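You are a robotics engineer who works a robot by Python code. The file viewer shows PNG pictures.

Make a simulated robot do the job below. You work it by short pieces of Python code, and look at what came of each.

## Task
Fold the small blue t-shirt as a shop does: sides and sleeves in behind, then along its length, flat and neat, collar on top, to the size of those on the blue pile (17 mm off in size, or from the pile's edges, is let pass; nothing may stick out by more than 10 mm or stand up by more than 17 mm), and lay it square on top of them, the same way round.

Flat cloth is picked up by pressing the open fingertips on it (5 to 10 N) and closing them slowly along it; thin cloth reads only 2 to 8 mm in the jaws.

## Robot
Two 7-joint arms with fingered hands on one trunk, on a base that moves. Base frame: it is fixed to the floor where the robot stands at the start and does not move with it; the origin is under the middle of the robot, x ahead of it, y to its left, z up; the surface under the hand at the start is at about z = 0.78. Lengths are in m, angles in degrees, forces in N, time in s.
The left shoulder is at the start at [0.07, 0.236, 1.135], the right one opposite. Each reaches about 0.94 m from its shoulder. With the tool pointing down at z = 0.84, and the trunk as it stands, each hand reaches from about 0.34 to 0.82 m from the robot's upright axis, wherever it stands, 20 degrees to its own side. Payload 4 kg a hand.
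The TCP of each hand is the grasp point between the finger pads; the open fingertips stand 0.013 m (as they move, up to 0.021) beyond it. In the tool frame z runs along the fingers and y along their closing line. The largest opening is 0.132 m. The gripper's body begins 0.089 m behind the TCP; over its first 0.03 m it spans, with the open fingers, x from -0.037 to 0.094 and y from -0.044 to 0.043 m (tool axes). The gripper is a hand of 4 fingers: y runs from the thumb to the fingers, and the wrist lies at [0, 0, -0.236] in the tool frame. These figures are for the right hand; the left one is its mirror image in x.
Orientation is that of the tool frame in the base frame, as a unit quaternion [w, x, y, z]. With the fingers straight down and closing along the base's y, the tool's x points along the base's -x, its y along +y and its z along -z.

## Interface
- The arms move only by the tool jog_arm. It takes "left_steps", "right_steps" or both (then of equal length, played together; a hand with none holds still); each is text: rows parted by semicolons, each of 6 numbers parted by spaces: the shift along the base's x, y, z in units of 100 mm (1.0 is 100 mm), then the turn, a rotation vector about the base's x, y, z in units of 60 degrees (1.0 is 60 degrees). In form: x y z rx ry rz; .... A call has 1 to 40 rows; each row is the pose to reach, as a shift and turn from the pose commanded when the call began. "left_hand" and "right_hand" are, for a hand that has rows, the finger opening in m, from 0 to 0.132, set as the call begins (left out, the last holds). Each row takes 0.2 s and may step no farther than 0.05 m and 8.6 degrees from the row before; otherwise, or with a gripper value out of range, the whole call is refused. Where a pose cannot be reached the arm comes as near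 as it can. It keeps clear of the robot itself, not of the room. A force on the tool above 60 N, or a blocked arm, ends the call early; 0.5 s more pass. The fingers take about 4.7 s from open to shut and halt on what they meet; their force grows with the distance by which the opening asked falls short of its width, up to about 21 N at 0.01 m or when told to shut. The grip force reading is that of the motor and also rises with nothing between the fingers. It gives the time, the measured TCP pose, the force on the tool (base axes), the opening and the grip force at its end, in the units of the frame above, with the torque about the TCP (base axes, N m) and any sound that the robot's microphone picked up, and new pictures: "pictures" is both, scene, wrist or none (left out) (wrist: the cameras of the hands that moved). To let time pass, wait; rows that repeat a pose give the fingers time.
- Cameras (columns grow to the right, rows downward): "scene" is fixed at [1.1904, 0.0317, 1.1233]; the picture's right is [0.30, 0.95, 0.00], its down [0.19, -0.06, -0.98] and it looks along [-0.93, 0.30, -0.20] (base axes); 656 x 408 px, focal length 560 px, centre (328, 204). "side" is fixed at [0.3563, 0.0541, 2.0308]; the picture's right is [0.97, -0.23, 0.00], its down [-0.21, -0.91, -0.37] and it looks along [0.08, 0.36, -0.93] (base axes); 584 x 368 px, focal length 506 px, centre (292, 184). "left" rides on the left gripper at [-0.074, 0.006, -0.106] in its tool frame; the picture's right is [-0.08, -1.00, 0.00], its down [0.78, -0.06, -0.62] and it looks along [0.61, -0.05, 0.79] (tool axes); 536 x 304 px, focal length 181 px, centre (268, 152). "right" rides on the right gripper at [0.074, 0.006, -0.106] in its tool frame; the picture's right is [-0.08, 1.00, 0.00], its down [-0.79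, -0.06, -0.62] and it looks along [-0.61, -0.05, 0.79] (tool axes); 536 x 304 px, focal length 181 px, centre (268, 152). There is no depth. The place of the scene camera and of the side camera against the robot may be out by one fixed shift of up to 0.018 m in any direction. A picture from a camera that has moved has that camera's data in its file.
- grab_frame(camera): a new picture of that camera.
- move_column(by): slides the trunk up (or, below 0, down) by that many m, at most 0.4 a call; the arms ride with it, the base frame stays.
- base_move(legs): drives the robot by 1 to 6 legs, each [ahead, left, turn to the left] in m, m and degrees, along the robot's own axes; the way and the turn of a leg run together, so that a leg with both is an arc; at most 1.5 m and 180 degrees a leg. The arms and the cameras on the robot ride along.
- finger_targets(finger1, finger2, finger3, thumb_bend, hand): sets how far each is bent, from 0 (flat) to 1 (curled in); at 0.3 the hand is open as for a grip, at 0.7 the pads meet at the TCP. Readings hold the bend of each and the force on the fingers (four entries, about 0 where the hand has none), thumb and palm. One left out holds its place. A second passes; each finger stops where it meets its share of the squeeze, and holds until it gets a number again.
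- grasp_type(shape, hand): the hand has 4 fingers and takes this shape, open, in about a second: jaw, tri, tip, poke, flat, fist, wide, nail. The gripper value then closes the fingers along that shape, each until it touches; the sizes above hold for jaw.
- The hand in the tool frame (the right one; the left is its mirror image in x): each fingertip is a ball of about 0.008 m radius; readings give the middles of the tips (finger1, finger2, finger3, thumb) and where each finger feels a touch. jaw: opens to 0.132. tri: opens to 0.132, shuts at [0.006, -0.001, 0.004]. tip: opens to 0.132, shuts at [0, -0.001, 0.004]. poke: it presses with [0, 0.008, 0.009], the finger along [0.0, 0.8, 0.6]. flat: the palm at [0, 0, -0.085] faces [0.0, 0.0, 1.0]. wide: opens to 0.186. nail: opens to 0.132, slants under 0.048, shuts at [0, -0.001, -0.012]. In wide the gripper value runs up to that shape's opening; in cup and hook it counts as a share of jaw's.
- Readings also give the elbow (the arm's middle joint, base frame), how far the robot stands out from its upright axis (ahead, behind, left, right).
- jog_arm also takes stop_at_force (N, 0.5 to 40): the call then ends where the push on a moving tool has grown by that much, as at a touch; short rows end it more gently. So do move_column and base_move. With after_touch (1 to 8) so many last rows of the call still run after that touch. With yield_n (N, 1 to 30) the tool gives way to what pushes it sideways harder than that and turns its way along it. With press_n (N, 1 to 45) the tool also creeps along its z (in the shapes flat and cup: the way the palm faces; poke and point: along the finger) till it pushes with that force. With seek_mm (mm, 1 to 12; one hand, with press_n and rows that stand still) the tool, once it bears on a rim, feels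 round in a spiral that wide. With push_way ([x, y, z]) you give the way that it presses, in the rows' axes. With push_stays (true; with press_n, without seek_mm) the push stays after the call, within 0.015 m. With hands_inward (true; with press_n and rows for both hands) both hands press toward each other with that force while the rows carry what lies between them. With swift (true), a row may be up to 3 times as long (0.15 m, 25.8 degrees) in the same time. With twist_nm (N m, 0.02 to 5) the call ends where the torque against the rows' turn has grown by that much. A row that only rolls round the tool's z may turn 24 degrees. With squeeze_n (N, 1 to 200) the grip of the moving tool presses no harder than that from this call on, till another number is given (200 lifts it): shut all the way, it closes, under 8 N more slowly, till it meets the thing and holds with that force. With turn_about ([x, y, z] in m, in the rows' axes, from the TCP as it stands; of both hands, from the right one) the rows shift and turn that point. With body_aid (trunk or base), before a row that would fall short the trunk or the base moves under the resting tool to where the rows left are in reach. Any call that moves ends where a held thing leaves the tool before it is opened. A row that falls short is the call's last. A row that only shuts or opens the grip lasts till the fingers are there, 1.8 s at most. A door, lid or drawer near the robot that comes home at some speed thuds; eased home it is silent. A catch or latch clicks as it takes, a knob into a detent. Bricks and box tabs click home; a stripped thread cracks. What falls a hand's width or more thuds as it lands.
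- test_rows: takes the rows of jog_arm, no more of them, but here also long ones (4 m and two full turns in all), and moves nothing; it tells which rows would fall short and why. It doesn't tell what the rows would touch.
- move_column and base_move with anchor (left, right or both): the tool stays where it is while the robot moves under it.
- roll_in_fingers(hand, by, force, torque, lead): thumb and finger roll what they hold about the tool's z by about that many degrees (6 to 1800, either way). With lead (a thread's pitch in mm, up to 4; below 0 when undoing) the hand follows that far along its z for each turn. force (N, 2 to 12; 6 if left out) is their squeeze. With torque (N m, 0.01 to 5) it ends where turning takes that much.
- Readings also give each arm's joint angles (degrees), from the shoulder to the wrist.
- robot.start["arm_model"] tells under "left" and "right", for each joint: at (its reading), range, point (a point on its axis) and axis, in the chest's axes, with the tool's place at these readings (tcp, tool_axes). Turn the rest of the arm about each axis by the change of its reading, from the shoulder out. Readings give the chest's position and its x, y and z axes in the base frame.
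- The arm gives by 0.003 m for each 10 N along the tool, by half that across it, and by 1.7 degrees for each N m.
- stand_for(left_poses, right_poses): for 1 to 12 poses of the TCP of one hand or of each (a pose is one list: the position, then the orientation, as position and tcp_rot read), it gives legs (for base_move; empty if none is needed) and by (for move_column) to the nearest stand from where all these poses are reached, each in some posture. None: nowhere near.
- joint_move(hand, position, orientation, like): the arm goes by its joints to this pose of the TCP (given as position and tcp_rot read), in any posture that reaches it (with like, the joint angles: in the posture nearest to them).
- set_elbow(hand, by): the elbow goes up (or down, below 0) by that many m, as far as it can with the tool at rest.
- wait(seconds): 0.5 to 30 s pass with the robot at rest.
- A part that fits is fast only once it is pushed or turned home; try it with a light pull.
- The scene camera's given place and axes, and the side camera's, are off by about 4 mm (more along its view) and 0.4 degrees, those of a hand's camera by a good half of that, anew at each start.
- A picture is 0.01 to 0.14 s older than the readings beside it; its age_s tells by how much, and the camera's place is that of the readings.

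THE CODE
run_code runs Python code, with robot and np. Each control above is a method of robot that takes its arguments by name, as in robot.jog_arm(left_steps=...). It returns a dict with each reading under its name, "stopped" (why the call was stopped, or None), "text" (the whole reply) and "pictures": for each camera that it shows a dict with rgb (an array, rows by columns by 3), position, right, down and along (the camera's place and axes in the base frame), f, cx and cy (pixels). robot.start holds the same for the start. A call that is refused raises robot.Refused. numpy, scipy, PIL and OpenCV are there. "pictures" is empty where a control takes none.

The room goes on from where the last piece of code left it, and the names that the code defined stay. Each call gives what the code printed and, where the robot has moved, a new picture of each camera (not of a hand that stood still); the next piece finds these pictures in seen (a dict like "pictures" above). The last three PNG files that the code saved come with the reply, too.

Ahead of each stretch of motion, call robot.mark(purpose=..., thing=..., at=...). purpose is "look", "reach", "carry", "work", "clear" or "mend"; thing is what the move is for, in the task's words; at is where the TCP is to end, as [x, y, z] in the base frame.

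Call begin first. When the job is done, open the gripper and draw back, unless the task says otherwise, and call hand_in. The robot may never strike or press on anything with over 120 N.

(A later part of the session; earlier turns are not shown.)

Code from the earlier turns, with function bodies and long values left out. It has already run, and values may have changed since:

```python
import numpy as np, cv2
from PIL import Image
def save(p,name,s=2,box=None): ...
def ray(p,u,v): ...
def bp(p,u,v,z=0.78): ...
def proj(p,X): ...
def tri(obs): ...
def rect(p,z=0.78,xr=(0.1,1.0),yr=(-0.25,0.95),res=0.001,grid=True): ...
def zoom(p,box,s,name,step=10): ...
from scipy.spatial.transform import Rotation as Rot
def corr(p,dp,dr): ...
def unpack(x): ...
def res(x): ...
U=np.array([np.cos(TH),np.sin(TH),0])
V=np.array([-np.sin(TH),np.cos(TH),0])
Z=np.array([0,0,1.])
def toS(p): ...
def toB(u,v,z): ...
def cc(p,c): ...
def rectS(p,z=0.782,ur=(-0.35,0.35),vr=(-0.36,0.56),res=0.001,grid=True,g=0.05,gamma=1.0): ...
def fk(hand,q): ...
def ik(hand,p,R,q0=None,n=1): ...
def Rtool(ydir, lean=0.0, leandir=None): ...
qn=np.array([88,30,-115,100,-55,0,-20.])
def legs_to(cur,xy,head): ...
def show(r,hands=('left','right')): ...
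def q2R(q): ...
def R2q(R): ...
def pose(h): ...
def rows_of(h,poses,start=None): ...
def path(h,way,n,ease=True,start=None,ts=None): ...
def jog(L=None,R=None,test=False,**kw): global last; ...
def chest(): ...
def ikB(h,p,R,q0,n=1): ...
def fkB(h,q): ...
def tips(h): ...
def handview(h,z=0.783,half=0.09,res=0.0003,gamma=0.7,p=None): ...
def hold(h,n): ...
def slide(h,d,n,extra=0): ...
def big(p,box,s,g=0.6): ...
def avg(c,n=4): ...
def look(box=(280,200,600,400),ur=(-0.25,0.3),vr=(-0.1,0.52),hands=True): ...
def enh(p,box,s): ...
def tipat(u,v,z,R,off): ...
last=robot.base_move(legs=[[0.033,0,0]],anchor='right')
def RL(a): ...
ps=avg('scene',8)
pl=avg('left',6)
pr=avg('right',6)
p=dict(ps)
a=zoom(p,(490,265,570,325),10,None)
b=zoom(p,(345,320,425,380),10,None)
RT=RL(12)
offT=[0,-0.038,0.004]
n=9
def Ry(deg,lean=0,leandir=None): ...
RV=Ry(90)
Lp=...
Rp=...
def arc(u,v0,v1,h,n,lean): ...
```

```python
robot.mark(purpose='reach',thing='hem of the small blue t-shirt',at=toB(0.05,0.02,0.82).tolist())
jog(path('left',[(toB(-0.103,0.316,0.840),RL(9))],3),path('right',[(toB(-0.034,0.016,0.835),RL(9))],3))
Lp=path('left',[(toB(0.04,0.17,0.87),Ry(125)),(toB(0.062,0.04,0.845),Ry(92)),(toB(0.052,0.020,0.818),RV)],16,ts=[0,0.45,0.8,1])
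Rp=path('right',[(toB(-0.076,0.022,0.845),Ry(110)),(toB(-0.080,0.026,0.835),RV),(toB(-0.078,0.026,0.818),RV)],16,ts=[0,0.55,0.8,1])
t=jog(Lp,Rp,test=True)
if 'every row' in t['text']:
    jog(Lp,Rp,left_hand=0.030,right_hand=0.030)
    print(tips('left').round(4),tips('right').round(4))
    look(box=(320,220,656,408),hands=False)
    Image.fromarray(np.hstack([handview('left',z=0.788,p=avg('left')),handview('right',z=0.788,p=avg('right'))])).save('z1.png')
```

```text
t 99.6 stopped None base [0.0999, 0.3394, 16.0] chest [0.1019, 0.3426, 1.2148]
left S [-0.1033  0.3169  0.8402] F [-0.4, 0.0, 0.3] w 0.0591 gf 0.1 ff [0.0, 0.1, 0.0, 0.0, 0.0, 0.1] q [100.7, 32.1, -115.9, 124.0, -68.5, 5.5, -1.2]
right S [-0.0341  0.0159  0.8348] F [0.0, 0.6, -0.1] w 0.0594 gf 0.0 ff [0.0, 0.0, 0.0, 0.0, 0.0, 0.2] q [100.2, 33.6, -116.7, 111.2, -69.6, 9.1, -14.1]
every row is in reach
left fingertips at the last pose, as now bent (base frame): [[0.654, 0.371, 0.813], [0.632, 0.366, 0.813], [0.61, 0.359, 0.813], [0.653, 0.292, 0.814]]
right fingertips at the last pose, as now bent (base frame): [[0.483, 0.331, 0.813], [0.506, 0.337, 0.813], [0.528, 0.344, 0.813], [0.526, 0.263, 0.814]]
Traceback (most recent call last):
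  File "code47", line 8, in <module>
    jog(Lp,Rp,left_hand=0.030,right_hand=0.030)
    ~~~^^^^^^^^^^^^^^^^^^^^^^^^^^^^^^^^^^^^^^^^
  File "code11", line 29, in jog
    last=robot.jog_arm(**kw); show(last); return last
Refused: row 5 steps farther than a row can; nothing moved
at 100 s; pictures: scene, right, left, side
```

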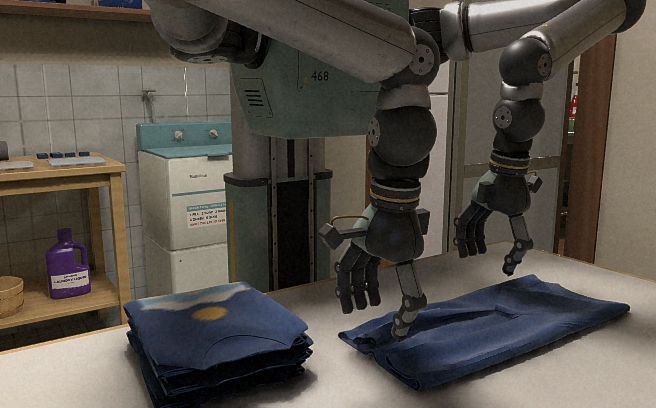

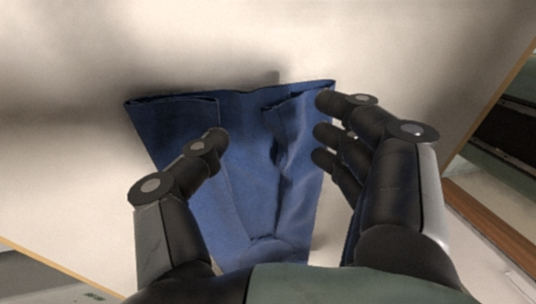

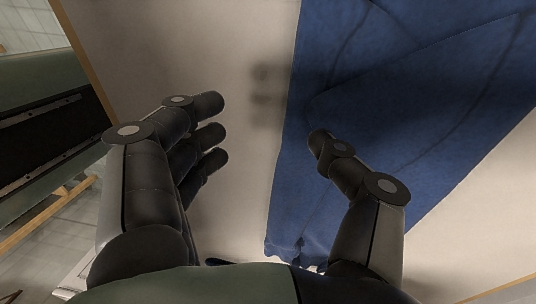

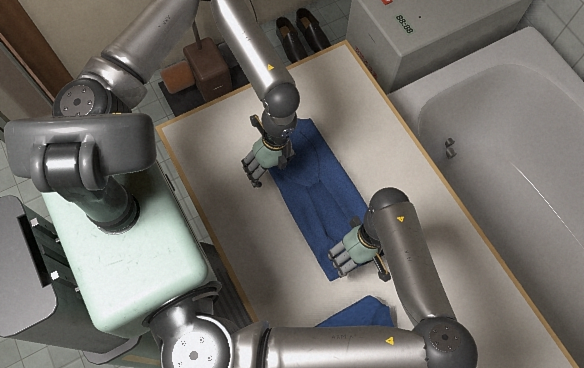

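```python
def maxstep(h,poses):
    p0,R0=pose(h); m=[0,0]
    for p,R in poses:
        m=[max(m[0],np.linalg.norm(p-p0)),max(m[1],np.degrees(Rot.from_matrix(R@R0.T).magnitude()))]; p0,R0=p,R
    return m
def auto(Lw=None,Rw=None,tsL=None,tsR=None,nmin=3,vmax=0.045,wmax=8.0):
    for n in range(nmin,41):
        Lp=path('left',Lw,n,ts=tsL) if Lw else None; Rp=path('right',Rw,n,ts=tsR) if Rw else None
        ms=[maxstep(h,p) for h,p in(('left',Lp),('right',Rp)) if p]
        if all(m[0]<=vmax and m[1]<=wmax for m in ms): return Lp,Rp
    raise ValueError('too long')
Lp,Rp=auto([(toB(0.04,0.17,0.87),Ry(130)),(toB(0.062,0.04,0.845),Ry(95)),(toB(0.052,0.020,0.818),RV)],
           [(toB(-0.076,0.022,0.845),Ry(115)),(toB(-0.080,0.026,0.835),RV),(toB(-0.078,0.026,0.818),RV)],[0,0.45,0.82,1],[0,0.58,0.82,1])
print(len(Lp))
t=jog(Lp,Rp,test=True)
if 'every row' in t['text']:
    jog(Lp,Rp,left_hand=0.030,right_hand=0.030)
    print(tips('left').round(4),tips('right').round(4))
    look(box=(320,220,656,408),hands=False)
    Image.fromarray(np.hstack([handview('left',z=0.788,p=avg('left')),handview('right',z=0.788,p=avg('right'))])).save('z1.png')
```

```text
19
every row is in reach
left fingertips at the last pose, as now bent (base frame): [[0.654, 0.371, 0.813], [0.632, 0.366, 0.813], [0.61, 0.359, 0.813], [0.653, 0.292, 0.814]]
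right fingertips at the last pose, as now bent (base frame): [[0.483, 0.331, 0.813], [0.506, 0.337, 0.813], [0.528, 0.344, 0.813], [0.526, 0.263, 0.814]]
t 103.7 stopped stopped in row 16 (left hand): the arm was blocked (arm near the other arm); the commanded pose is now the measured one base [0.0999, 0.3394, 16.0] chest [0.1024, 0.3418, 1.2141]
left S [0.0624 0.0441 0.8477] F [-2.9, 1.0, -2.8] w 0.0316 gf 0.0 ff [0.0, 0.0, 0.0, 0.0, 0.0, 0.1] q [99.2, -17.7, -118.0, 61.4, -66.3, 22.2, -91.1]
right S [-0.0799  0.0253  0.8366] F [0.1, 0.1, 0.6] w 0.0311 gf 0.1 ff [0.0, 0.0, 0.0, 0.0, 0.1, 0.0] q [99.2, 35.9, -114.4, 127.8, -70.7, -5.8, 87.1]
[[0.0828 0.0703 0.8425]
 [0.0592 0.0672 0.8423]
 [0.0368 0.0641 0.8428]
 [0.0657 0.0192 0.8448]] [[-0.1039  0.0471  0.8318]
 [-0.0809  0.0484  0.8314]
 [-0.0584  0.0498  0.8307]
 [-0.0788  0.      0.8336]]
at 104 s; pictures: scene, right, left, side, s.png, r1.png, z1.png
```

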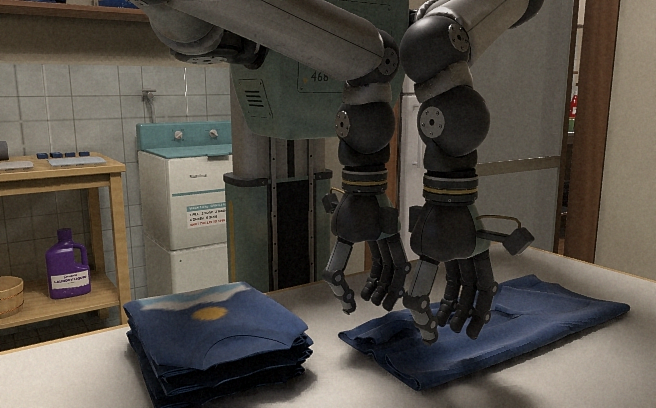

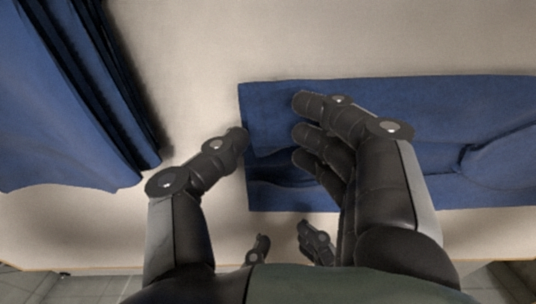

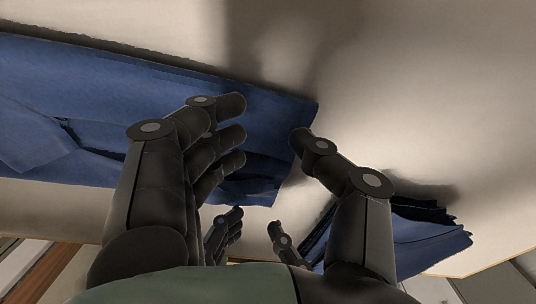

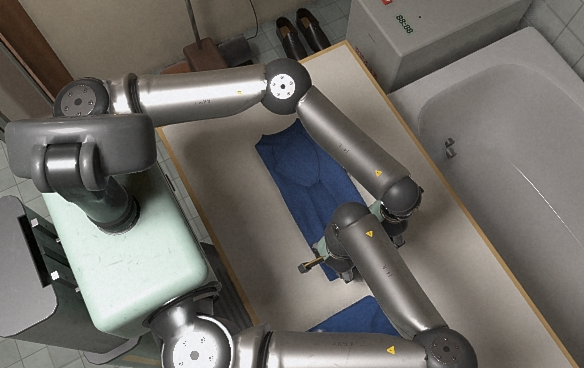

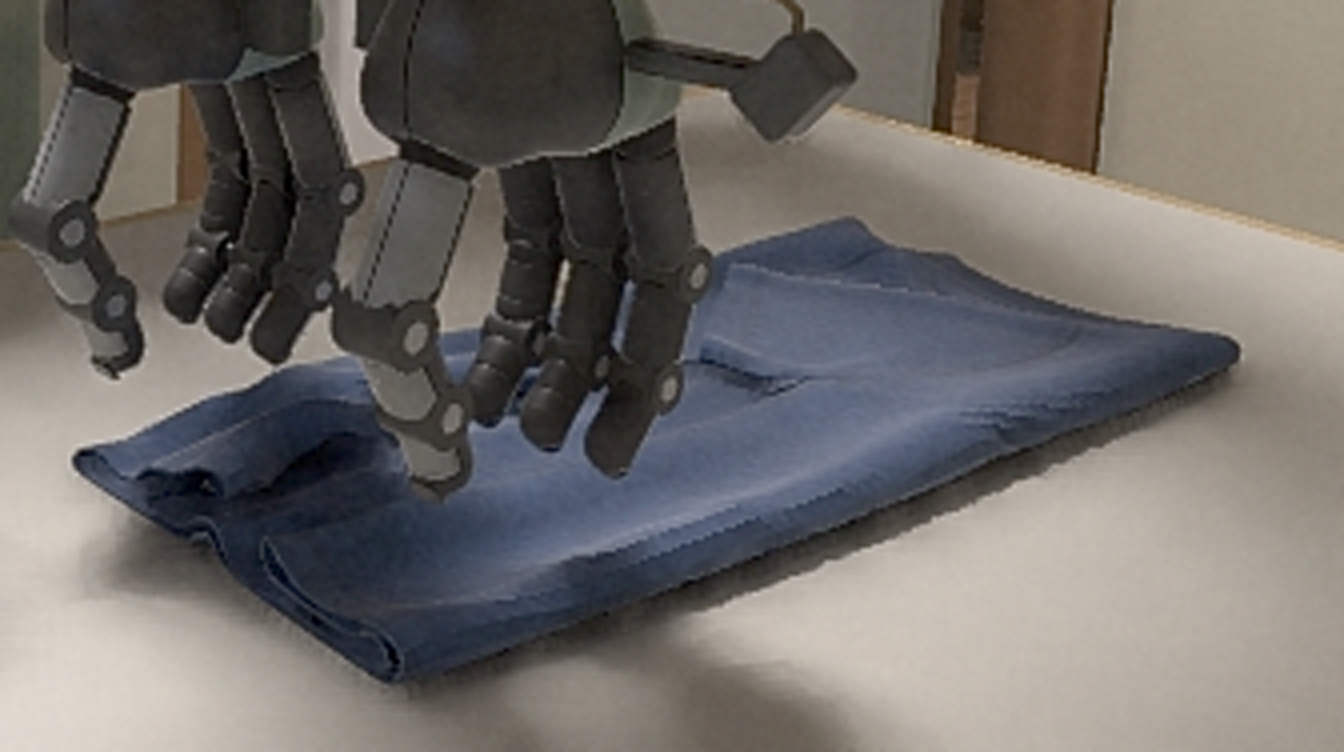

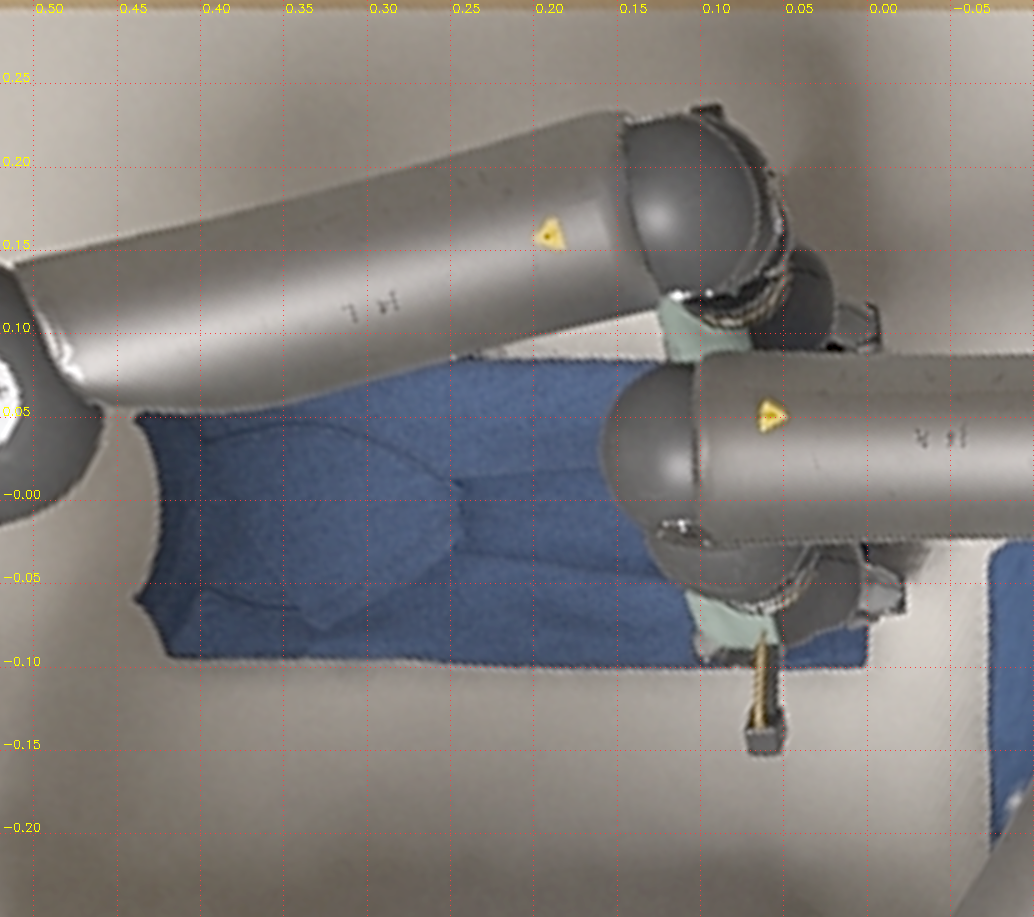

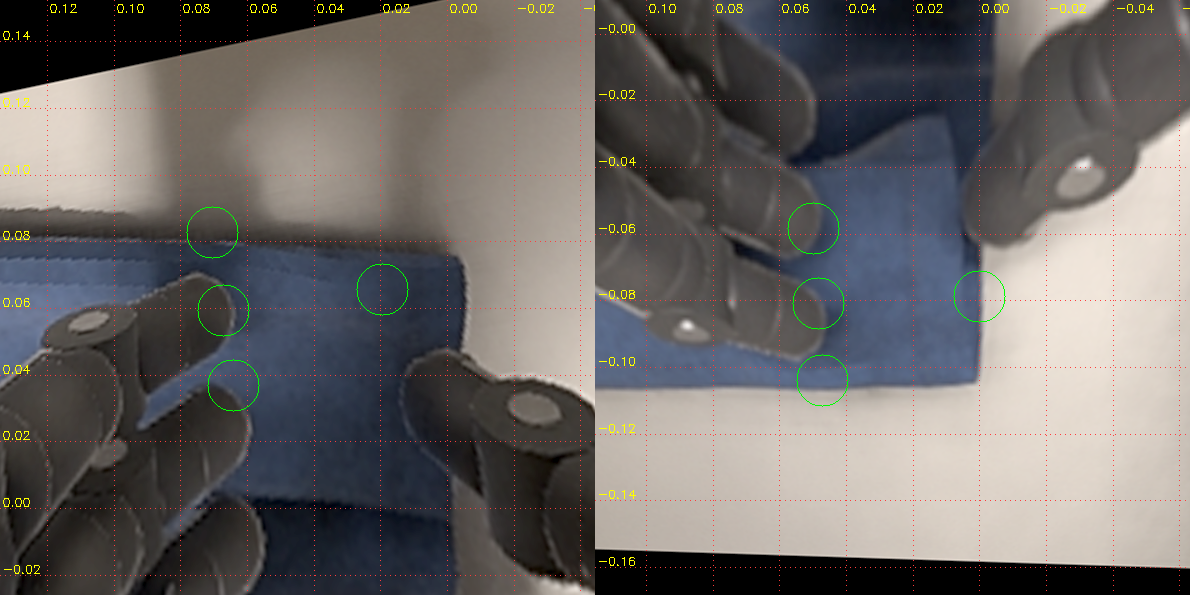

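```python
def segd(a,b,c,d):
    t=np.linspace(0,1,30); A=a+(b-a)*t[:,None]; B=c+(d-c)*t[:,None]
    return np.linalg.norm(A[:,None]-B[None],axis=2).min()
def gap(qL,qR,cA=None):
    c,A=cA or chest()
    S=[]
    for h,q in(('left',qL),('right',qR)):
        t,R,pts=fk(h,q); S.append([pts[3],pts[4],pts[5],t-R[:,2]*0.09])
    return min(segd(S[0][i],S[0][i+1],S[1][j],S[1][j+1]) for i in range(3) for j in range(3))
print('now',gap(last['left_joint angles'],last['right_joint angles']))
def Rt(side,lv=0):
    R=Ry(90,side,U)
    return Rot.from_rotvec(np.cross(Z,V)*np.radians(lv)).as_matrix()@R
c0,A0=chest()
for sl,sr in[(0,-12),(4,-14),(6,-16)]:
    print(sl,sr)
    qL=np.array(last['left_joint angles']); qR=np.array(last['right_joint angles'])
    for v,z,dv in[(0.02,0.795,0),(0.09,0.90,0),(0.16,0.955,0),(0.34,0.90,0.12),(0.405,0.815,0.12)]:
        c=c0+V*dv
        qL,eL,_=ik('left',A0.T@(toB(0.05,v,z)-c),A0.T@Rt(sl),q0=qL); qR,eR,_=ik('right',A0.T@(toB(-0.078,v,z)-c),A0.T@Rt(sr),q0=qR)
        print(' ',v,z,round(eL,1),round(eR,1),'gap %.3f'%gap(qL,qR),qL.round(0),qR.round(0))
print(robot.wait.__doc__ if hasattr(robot.wait,'__doc__') else '')
```

```text
now 0.10437113554053835
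0 -12
  0.02 0.795 0.1 0.0 gap 0.138 [  81.  -21.  -99.   44.  -80.   -2. -115.] [  95.   34. -122.  131.  -66.  -27.   93.]
  0.09 0.9 0.0 0.0 gap 0.146 [ 107.   -8. -115.   78.  -66.   22.  -94.] [ 117.   19. -119.  135.  -63.   -7.  111.]
  0.16 0.955 0.0 0.0 gap 0.147 [ 118.    3. -119.   91.  -62.   27.  -92.] [ 125.    9. -112.  129.  -62.    6.  118.]
  0.34 0.9 0.0 0.0 gap 0.147 [ 111.   11. -120.   97.  -62.   18.  -96.] [ 115.   -3. -113.  119.  -63.    1.  119.]
  0.405 0.815 0.0 0.0 gap 0.147 [  99.   21. -120.   97.  -63.    6. -106.] [  99.  -13. -114.  102.  -68.   -8.  114.]
4 -14
  0.02 0.795 6.0 0.0 gap 0.153 [  81.  -21.  -99.   42.  -80.    2. -117.] [  95.   34. -122.  132.  -66.  -30.   95.]
  0.09 0.9 0.0 0.0 gap 0.156 [ 107.   -9. -117.   73.  -67.   28.  -97.] [ 117.   18. -120.  137.  -63.   -9.  114.]
  0.16 0.955 0.0 0.0 gap 0.156 [ 118.    1. -121.   87.  -62.   33.  -95.] [ 125.    8. -112.  131.  -62.    4.  120.]
  0.34 0.9 0.0 0.0 gap 0.156 [ 111.   10. -121.   93.  -62.   24.  -99.] [ 116.   -3. -113.  120.  -63.   -1.  121.]
  0.405 0.815 0.0 0.0 gap 0.156 [ 100.   19. -121.   93.  -63.   12. -108.] [  99.  -14. -115.  103.  -68.  -10.  116.]
6 -16
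  0.02 0.795 9.2 0.0 gap 0.158 [  82.  -21. -102.   42.  -79.    7. -117.] [  95.   33. -123.  133.  -66.  -33.   96.]
  0.09 0.9 0.0 0.0 gap 0.162 [ 108.  -11. -121.   72.  -63.   33.  -96.] [ 118.   17. -120.  138.  -63.  -11.  116.]
  0.16 0.955 0.0 0.0 gap 0.162 [ 117.    1. -121.   85.  -62.   36.  -96.] [ 126.    7. -113.  132.  -62.    2.  122.]
  0.34 0.9 0.0 0.0 gap 0.162 [ 111.    9. -122.   91.  -62.   26. -100.] [ 116.   -5. -114.  121.  -64.   -3.  123.]
  0.405 0.815 0.0 0.0 gap 0.162 [ 100.   18. -122.   90.  -63.   15. -109.] [  99.  -15. -115.  104.  -69.  -12.  118.]
None
at 104 s; pictures: none, as the robot has not moved
```

```python
robot.mark(purpose='reach',thing='hem of the small blue t-shirt',at=toB(0.05,0.02,0.815).tolist())
for h in('left','right'):
    last=robot.grasp_type(shape='tip',hand=h); print(h,last[h+'_fingertips'],last[h+'_force'])
RR=Rt(-14); RLf=Rt(0)
Lp,Rp=auto([(toB(0.058,0.032,0.840),RLf),(toB(0.051,0.024,0.818),RLf)],[(toB(-0.082,0.029,0.835),Rt(-11)),(toB(-0.080,0.029,0.818),RR)],[0,0.5,1],[0,0.5,1],nmin=10)
t=jog(Lp,Rp,test=True)
if 'every row' in t['text']:
    jog(Lp,Rp,left_hand=0.030,right_hand=0.030)
    print(tips('left').round(4),tips('right').round(4))
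    look(box=(320,220,656,408),hands=False)
    Image.fromarray(np.hstack([handview('left',z=0.788,p=avg('left')),handview('right',z=0.788,p=avg('right'))])).save('z1.png')
```

```text
left [[-0.0227, 0.0941, -0.0062], [0.0001, 0.0718, 0.0059], [0.0235, 0.0945, -0.0061], [-0.0001, -0.0718, 0.0047]] [-2.9, 1.1, -2.6]
right [[0.0231, 0.099, -0.0087], [-0.0001, 0.0719, 0.0061], [-0.023, 0.0989, -0.0085], [0.0003, -0.0704, 0.0044]] [0.1, 0.3, 0.7]
every row is in reach
left fingertips at the last pose, as now bent (base frame): [[0.635, 0.439, 0.83], [0.62, 0.405, 0.813], [0.59, 0.426, 0.83], [0.661, 0.261, 0.814]]
right fingertips at the last pose, as now bent (base frame): [[0.463, 0.392, 0.821], [0.495, 0.373, 0.812], [0.506, 0.404, 0.833], [0.533, 0.235, 0.813]]
t 108.6 stopped None base [0.0999, 0.3394, 16.0] chest [0.1024, 0.3415, 1.2141]
left S [0.0516 0.0242 0.8175] F [-3.3, 1.4, -2.8] w 0.0311 gf 0.1 ff [0.0, 0.1, 0.1, 0.1, 0.1, 0.0] q [96.4, -21.8, -121.4, 58.3, -63.2, 22.1, -96.5]
right S [-0.0795  0.0288  0.8176] F [-0.4, 0.1, 0.5] w 0.0305 gf 0.1 ff [0.1, 0.1, 0.0, 0.1, 0.0, 0.1] q [95.6, 33.5, -117.6, 135.2, -71.2, -27.7, 99.2]
[[ 0.0747  0.1222  0.8254]
 [ 0.0514  0.0464  0.8137]
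 [ 0.0283  0.124   0.8269]
 [ 0.0512 -0.0012  0.8142]] [[-0.1045  0.1296  0.8228]
 [-0.078   0.051   0.8131]
 [-0.0593  0.1277  0.8315]
 [-0.0785  0.0024  0.8146]]
at 109 s; pictures: scene, right, left, side, s.png, r1.png, z1.png
```

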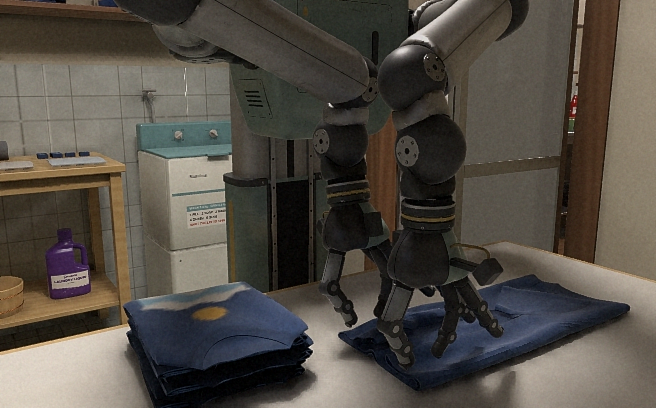

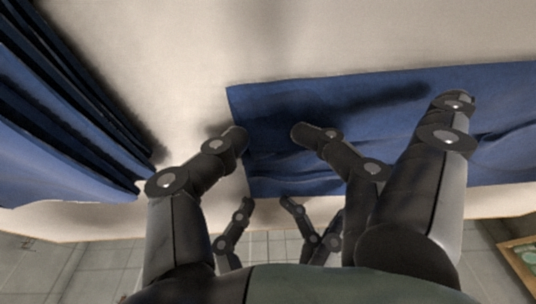

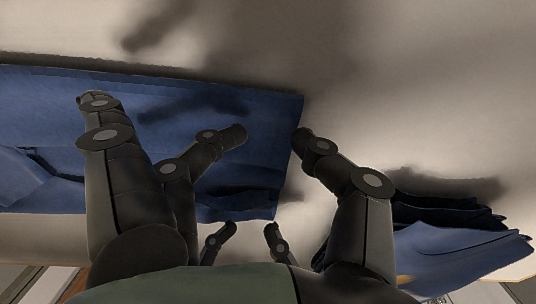

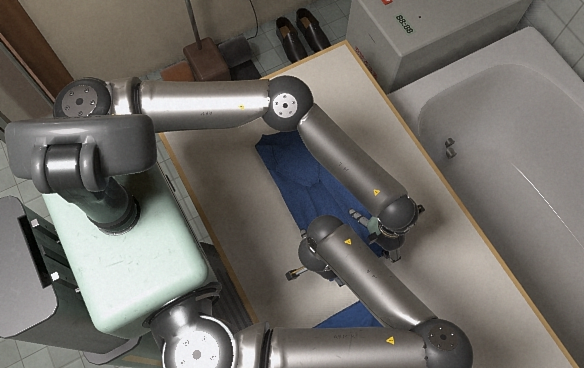

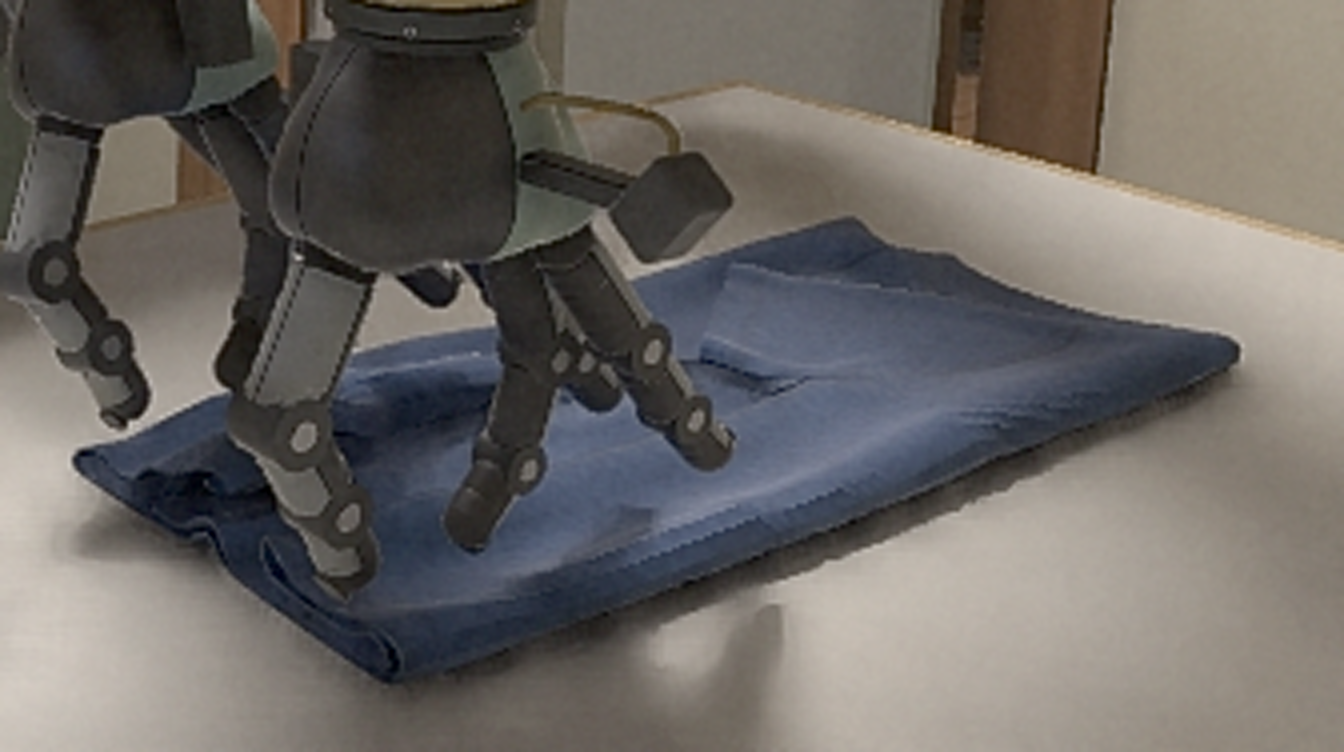

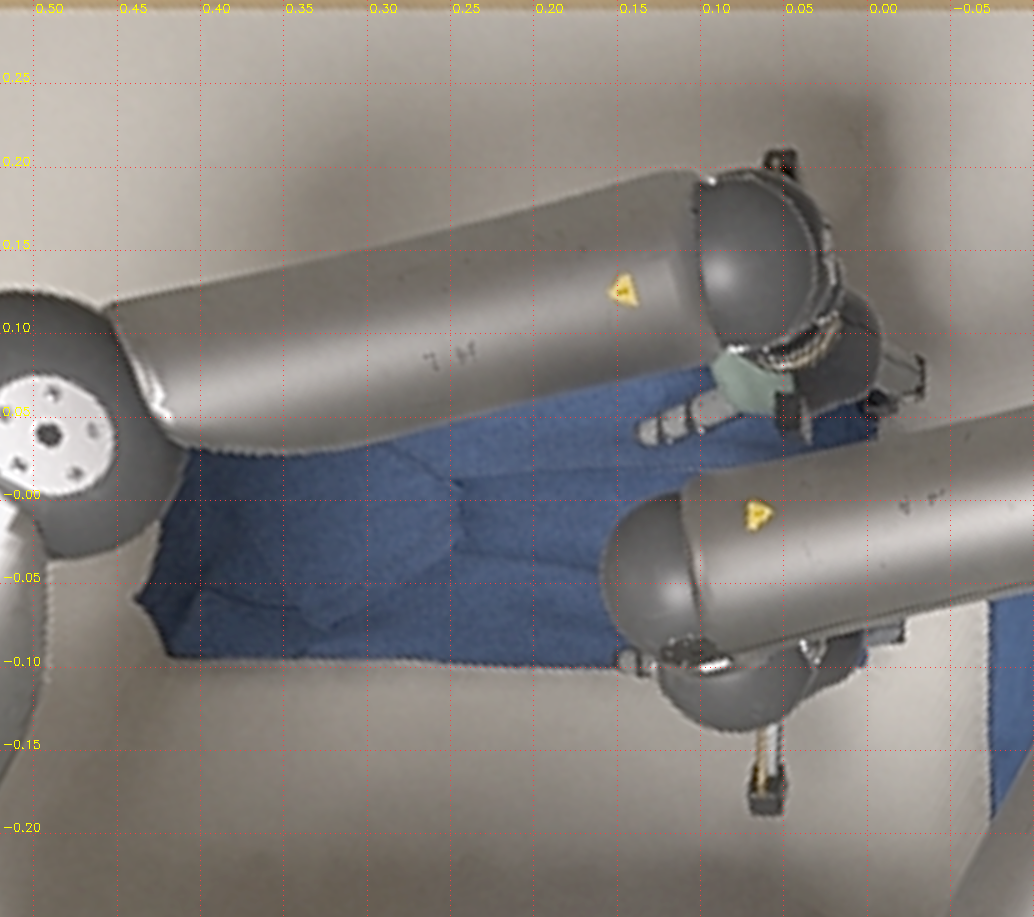

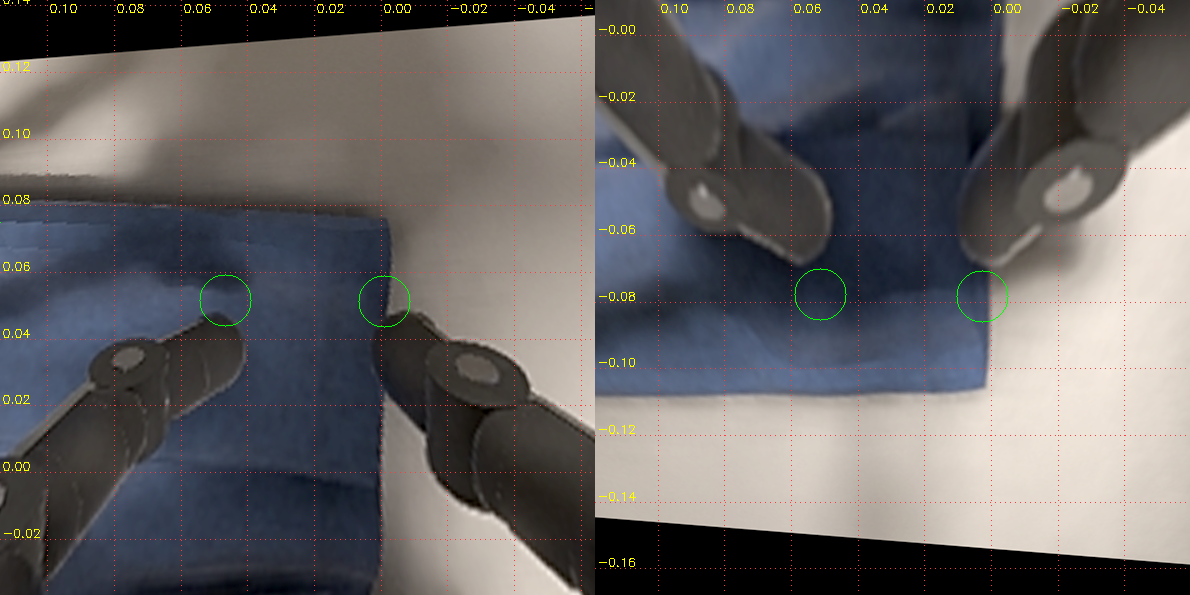

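```python
robot.mark(purpose='work',thing='pinch the hem of the small blue t-shirt',at=toB(0.052,0.043,0.796).tolist())
jog(path('left',[(toB(0.052,0.028,0.806),RLf),(toB(0.052,0.028,0.792),RLf)],7,ease=False),path('right',[(toB(-0.080,0.034,0.806),RR),(toB(-0.080,0.034,0.792),RR)],7,ease=False),stop_at_force=4)
jog(hold('left',4),hold('right',4),press_n=7)
print(tips('left').round(4),tips('right').round(4))
jog(slide('left',V*0.015,4,4),slide('right',V*0.015,4,4),press_n=7,left_hand=0.0,right_hand=0.0,squeeze_n=10)
print(tips('left').round(4),tips('right').round(4))
look(box=(300,220,636,408))
```

```text
t 110.5 stopped stopped in row 7 (left hand): the force on the tool changed by as much as was asked; the commanded pose now lies on the row's line, as far along as the tool got base [0.0999, 0.3394, 16.0] chest [0.1021, 0.3414, 1.2141]
left S [0.0513 0.0285 0.7996] F [0.2, -0.1, 3.7] w 0.03 gf 0.1 ff [0.0, 0.0, 0.0, 0.0, 0.0, 0.0] q [92.8, -21.1, -119.7, 56.5, -65.0, 18.5, -99.2]
right S [-0.0799  0.0344  0.7997] F [0.0, -0.2, 0.2] w 0.0305 gf 0.2 ff [0.0, 0.0, 0.1, 0.0, 0.0, 0.1] q [93.6, 31.8, -119.3, 133.0, -69.3, -30.0, 98.3]
t 111.5 stopped None base [0.0999, 0.3394, 16.0] chest [0.1012, 0.3415, 1.2143]
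left S [0.0513 0.0283 0.7993] F [0.7, 0.3, 5.8] w 0.0297 gf 0.1 ff [0.0, 0.1, 0.0, 0.0, 0.0, 0.1] q [92.7, -21.0, -119.7, 56.4, -64.8, 18.4, -99.2]
right S [-0.0792  0.0337  0.7956] F [-1.0, -0.6, 7.4] w 0.0308 gf 0.0 ff [0.0, 0.0, 0.1, 0.1, 0.1, 0.1] q [92.9, 31.9, -119.5, 132.3, -68.9, -30.6, 97.5]
[[0.074  0.125  0.8072]
 [0.0513 0.0515 0.7944]
 [0.0275 0.1281 0.8084]
 [0.051  0.0036 0.7948]] [[-0.104   0.1346  0.8005]
 [-0.0777  0.0559  0.7911]
 [-0.0589  0.1326  0.8093]
 [-0.0783  0.0092  0.7932]]
t 113.6 stopped None base [0.0999, 0.3394, 16.0] chest [0.1011, 0.3417, 1.2141]
left S [0.0511 0.044  0.7988] F [-0.4, -0.1, 4.7] w 0.0057 gf 9.6 ff [0.0, 0.1, 0.0, 0.1, 0.0, 0.0] q [93.2, -18.1, -119.1, 60.4, -64.6, 16.9, -98.7]
right S [-0.079   0.0487  0.7963] F [0.0, -0.9, 8.0] w 0.0 gf 10.2 ff [0.0, 0.0, 0.0, 0.0, 0.0, 0.0] q [92.7, 28.7, -118.5, 131.4, -70.1, -29.9, 100.3]
[[0.074  0.1358 0.8011]
 [0.0505 0.0494 0.7945]
 [0.0281 0.1393 0.8046]
 [0.0508 0.0308 0.7954]] [[-0.1037  0.1481  0.8003]
 [-0.0777  0.0537  0.7899]
 [-0.0578  0.1465  0.8091]
 [-0.0773  0.0359  0.7919]]
at 114 s; pictures: scene, right, left, side, s.png, r1.png, z1.png
```

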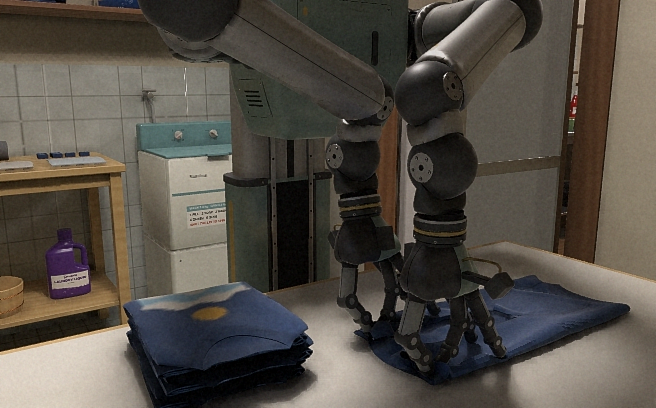

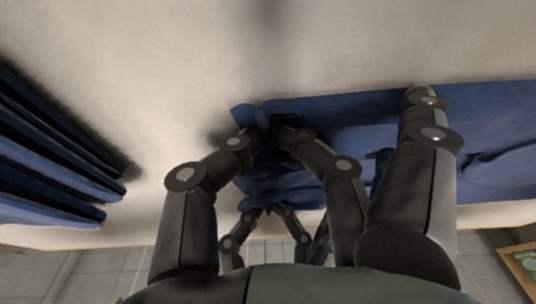

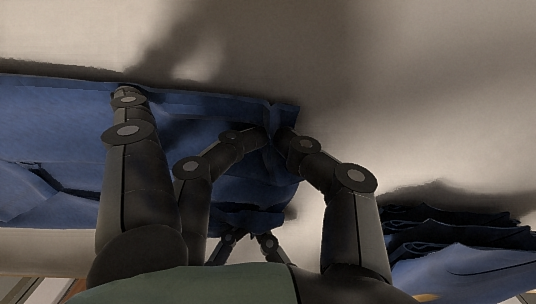

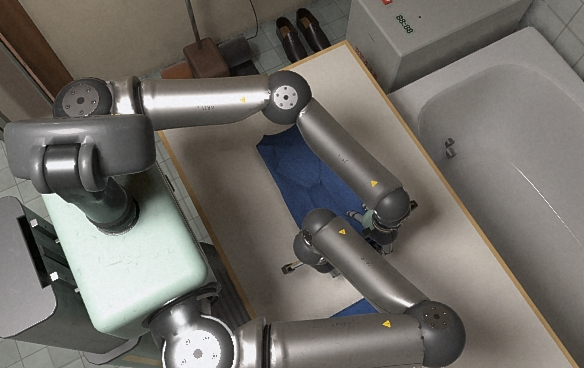

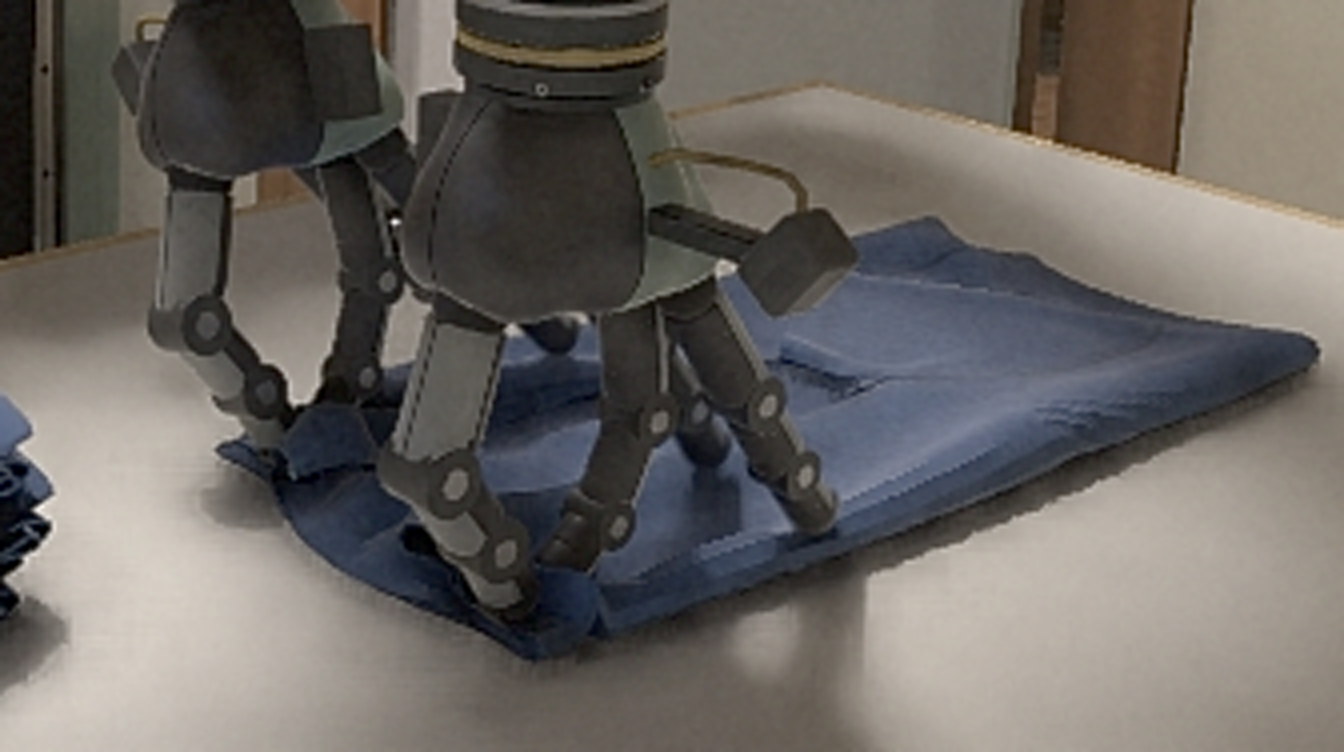

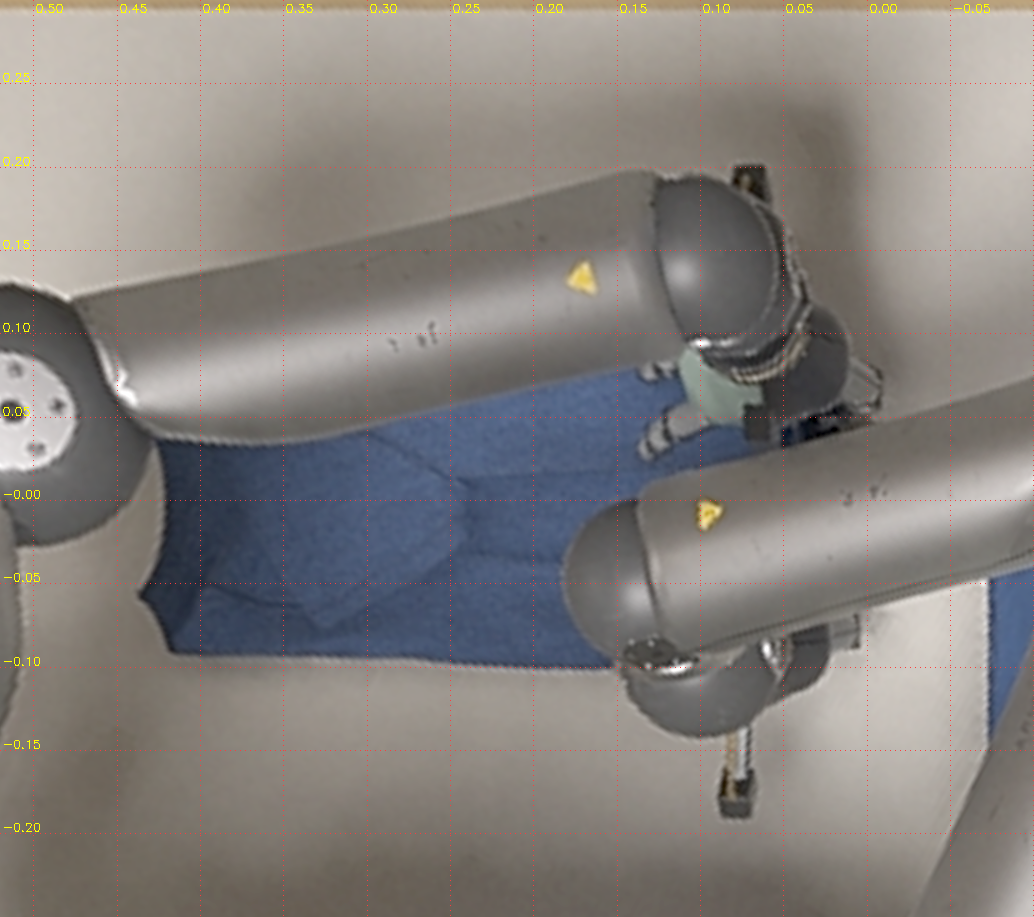

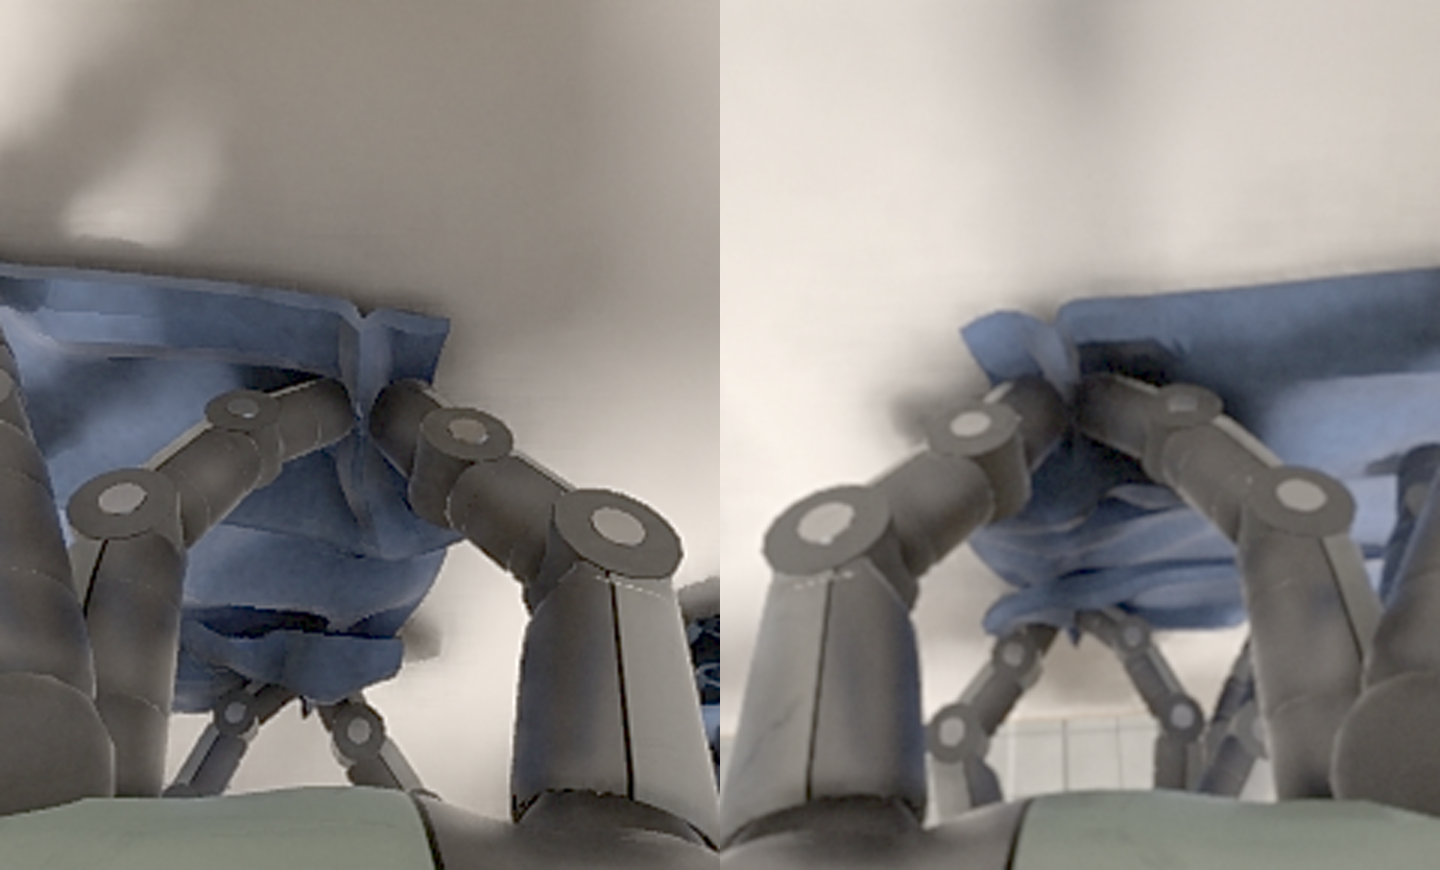

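```python
robot.mark(purpose='work',thing='fold the small blue t-shirt along its length',at=toB(0.06,0.384,0.818).tolist())
Lp,Rp=auto([(toB(0.052,0.056,0.835),RLf),(toB(0.054,0.105,0.900),RLf),(toB(0.055,0.165,0.945),RLf)],
           [(toB(-0.079,0.060,0.832),RR),(toB(-0.079,0.107,0.896),RR),(toB(-0.077,0.165,0.940),RR)],nmin=12)
jog(Lp,Rp)
look(box=(300,150,636,408))
```

```text
t 117.8 stopped None base [0.0999, 0.3394, 16.0] chest [0.1021, 0.3423, 1.2139]
left S [0.0549 0.1645 0.9428] F [-0.1, -0.1, -0.1] w 0.0054 gf 9.8 ff [0.0, 0.0, 0.0, 0.0, 0.1, 0.0] q [111.7, 4.9, -112.4, 89.3, -69.7, 21.6, -96.3]
right S [-0.0767  0.1663  0.938 ] F [0.1, 0.1, 0.2] w 0.0 gf 10.1 ff [0.0, 0.0, 0.0, 0.0, 0.0, 0.0] q [117.1, 9.0, -108.2, 129.7, -69.2, -0.1, 119.2]
at 118 s; pictures: scene, right, left, side, s.png, r1.png, z1.png
```

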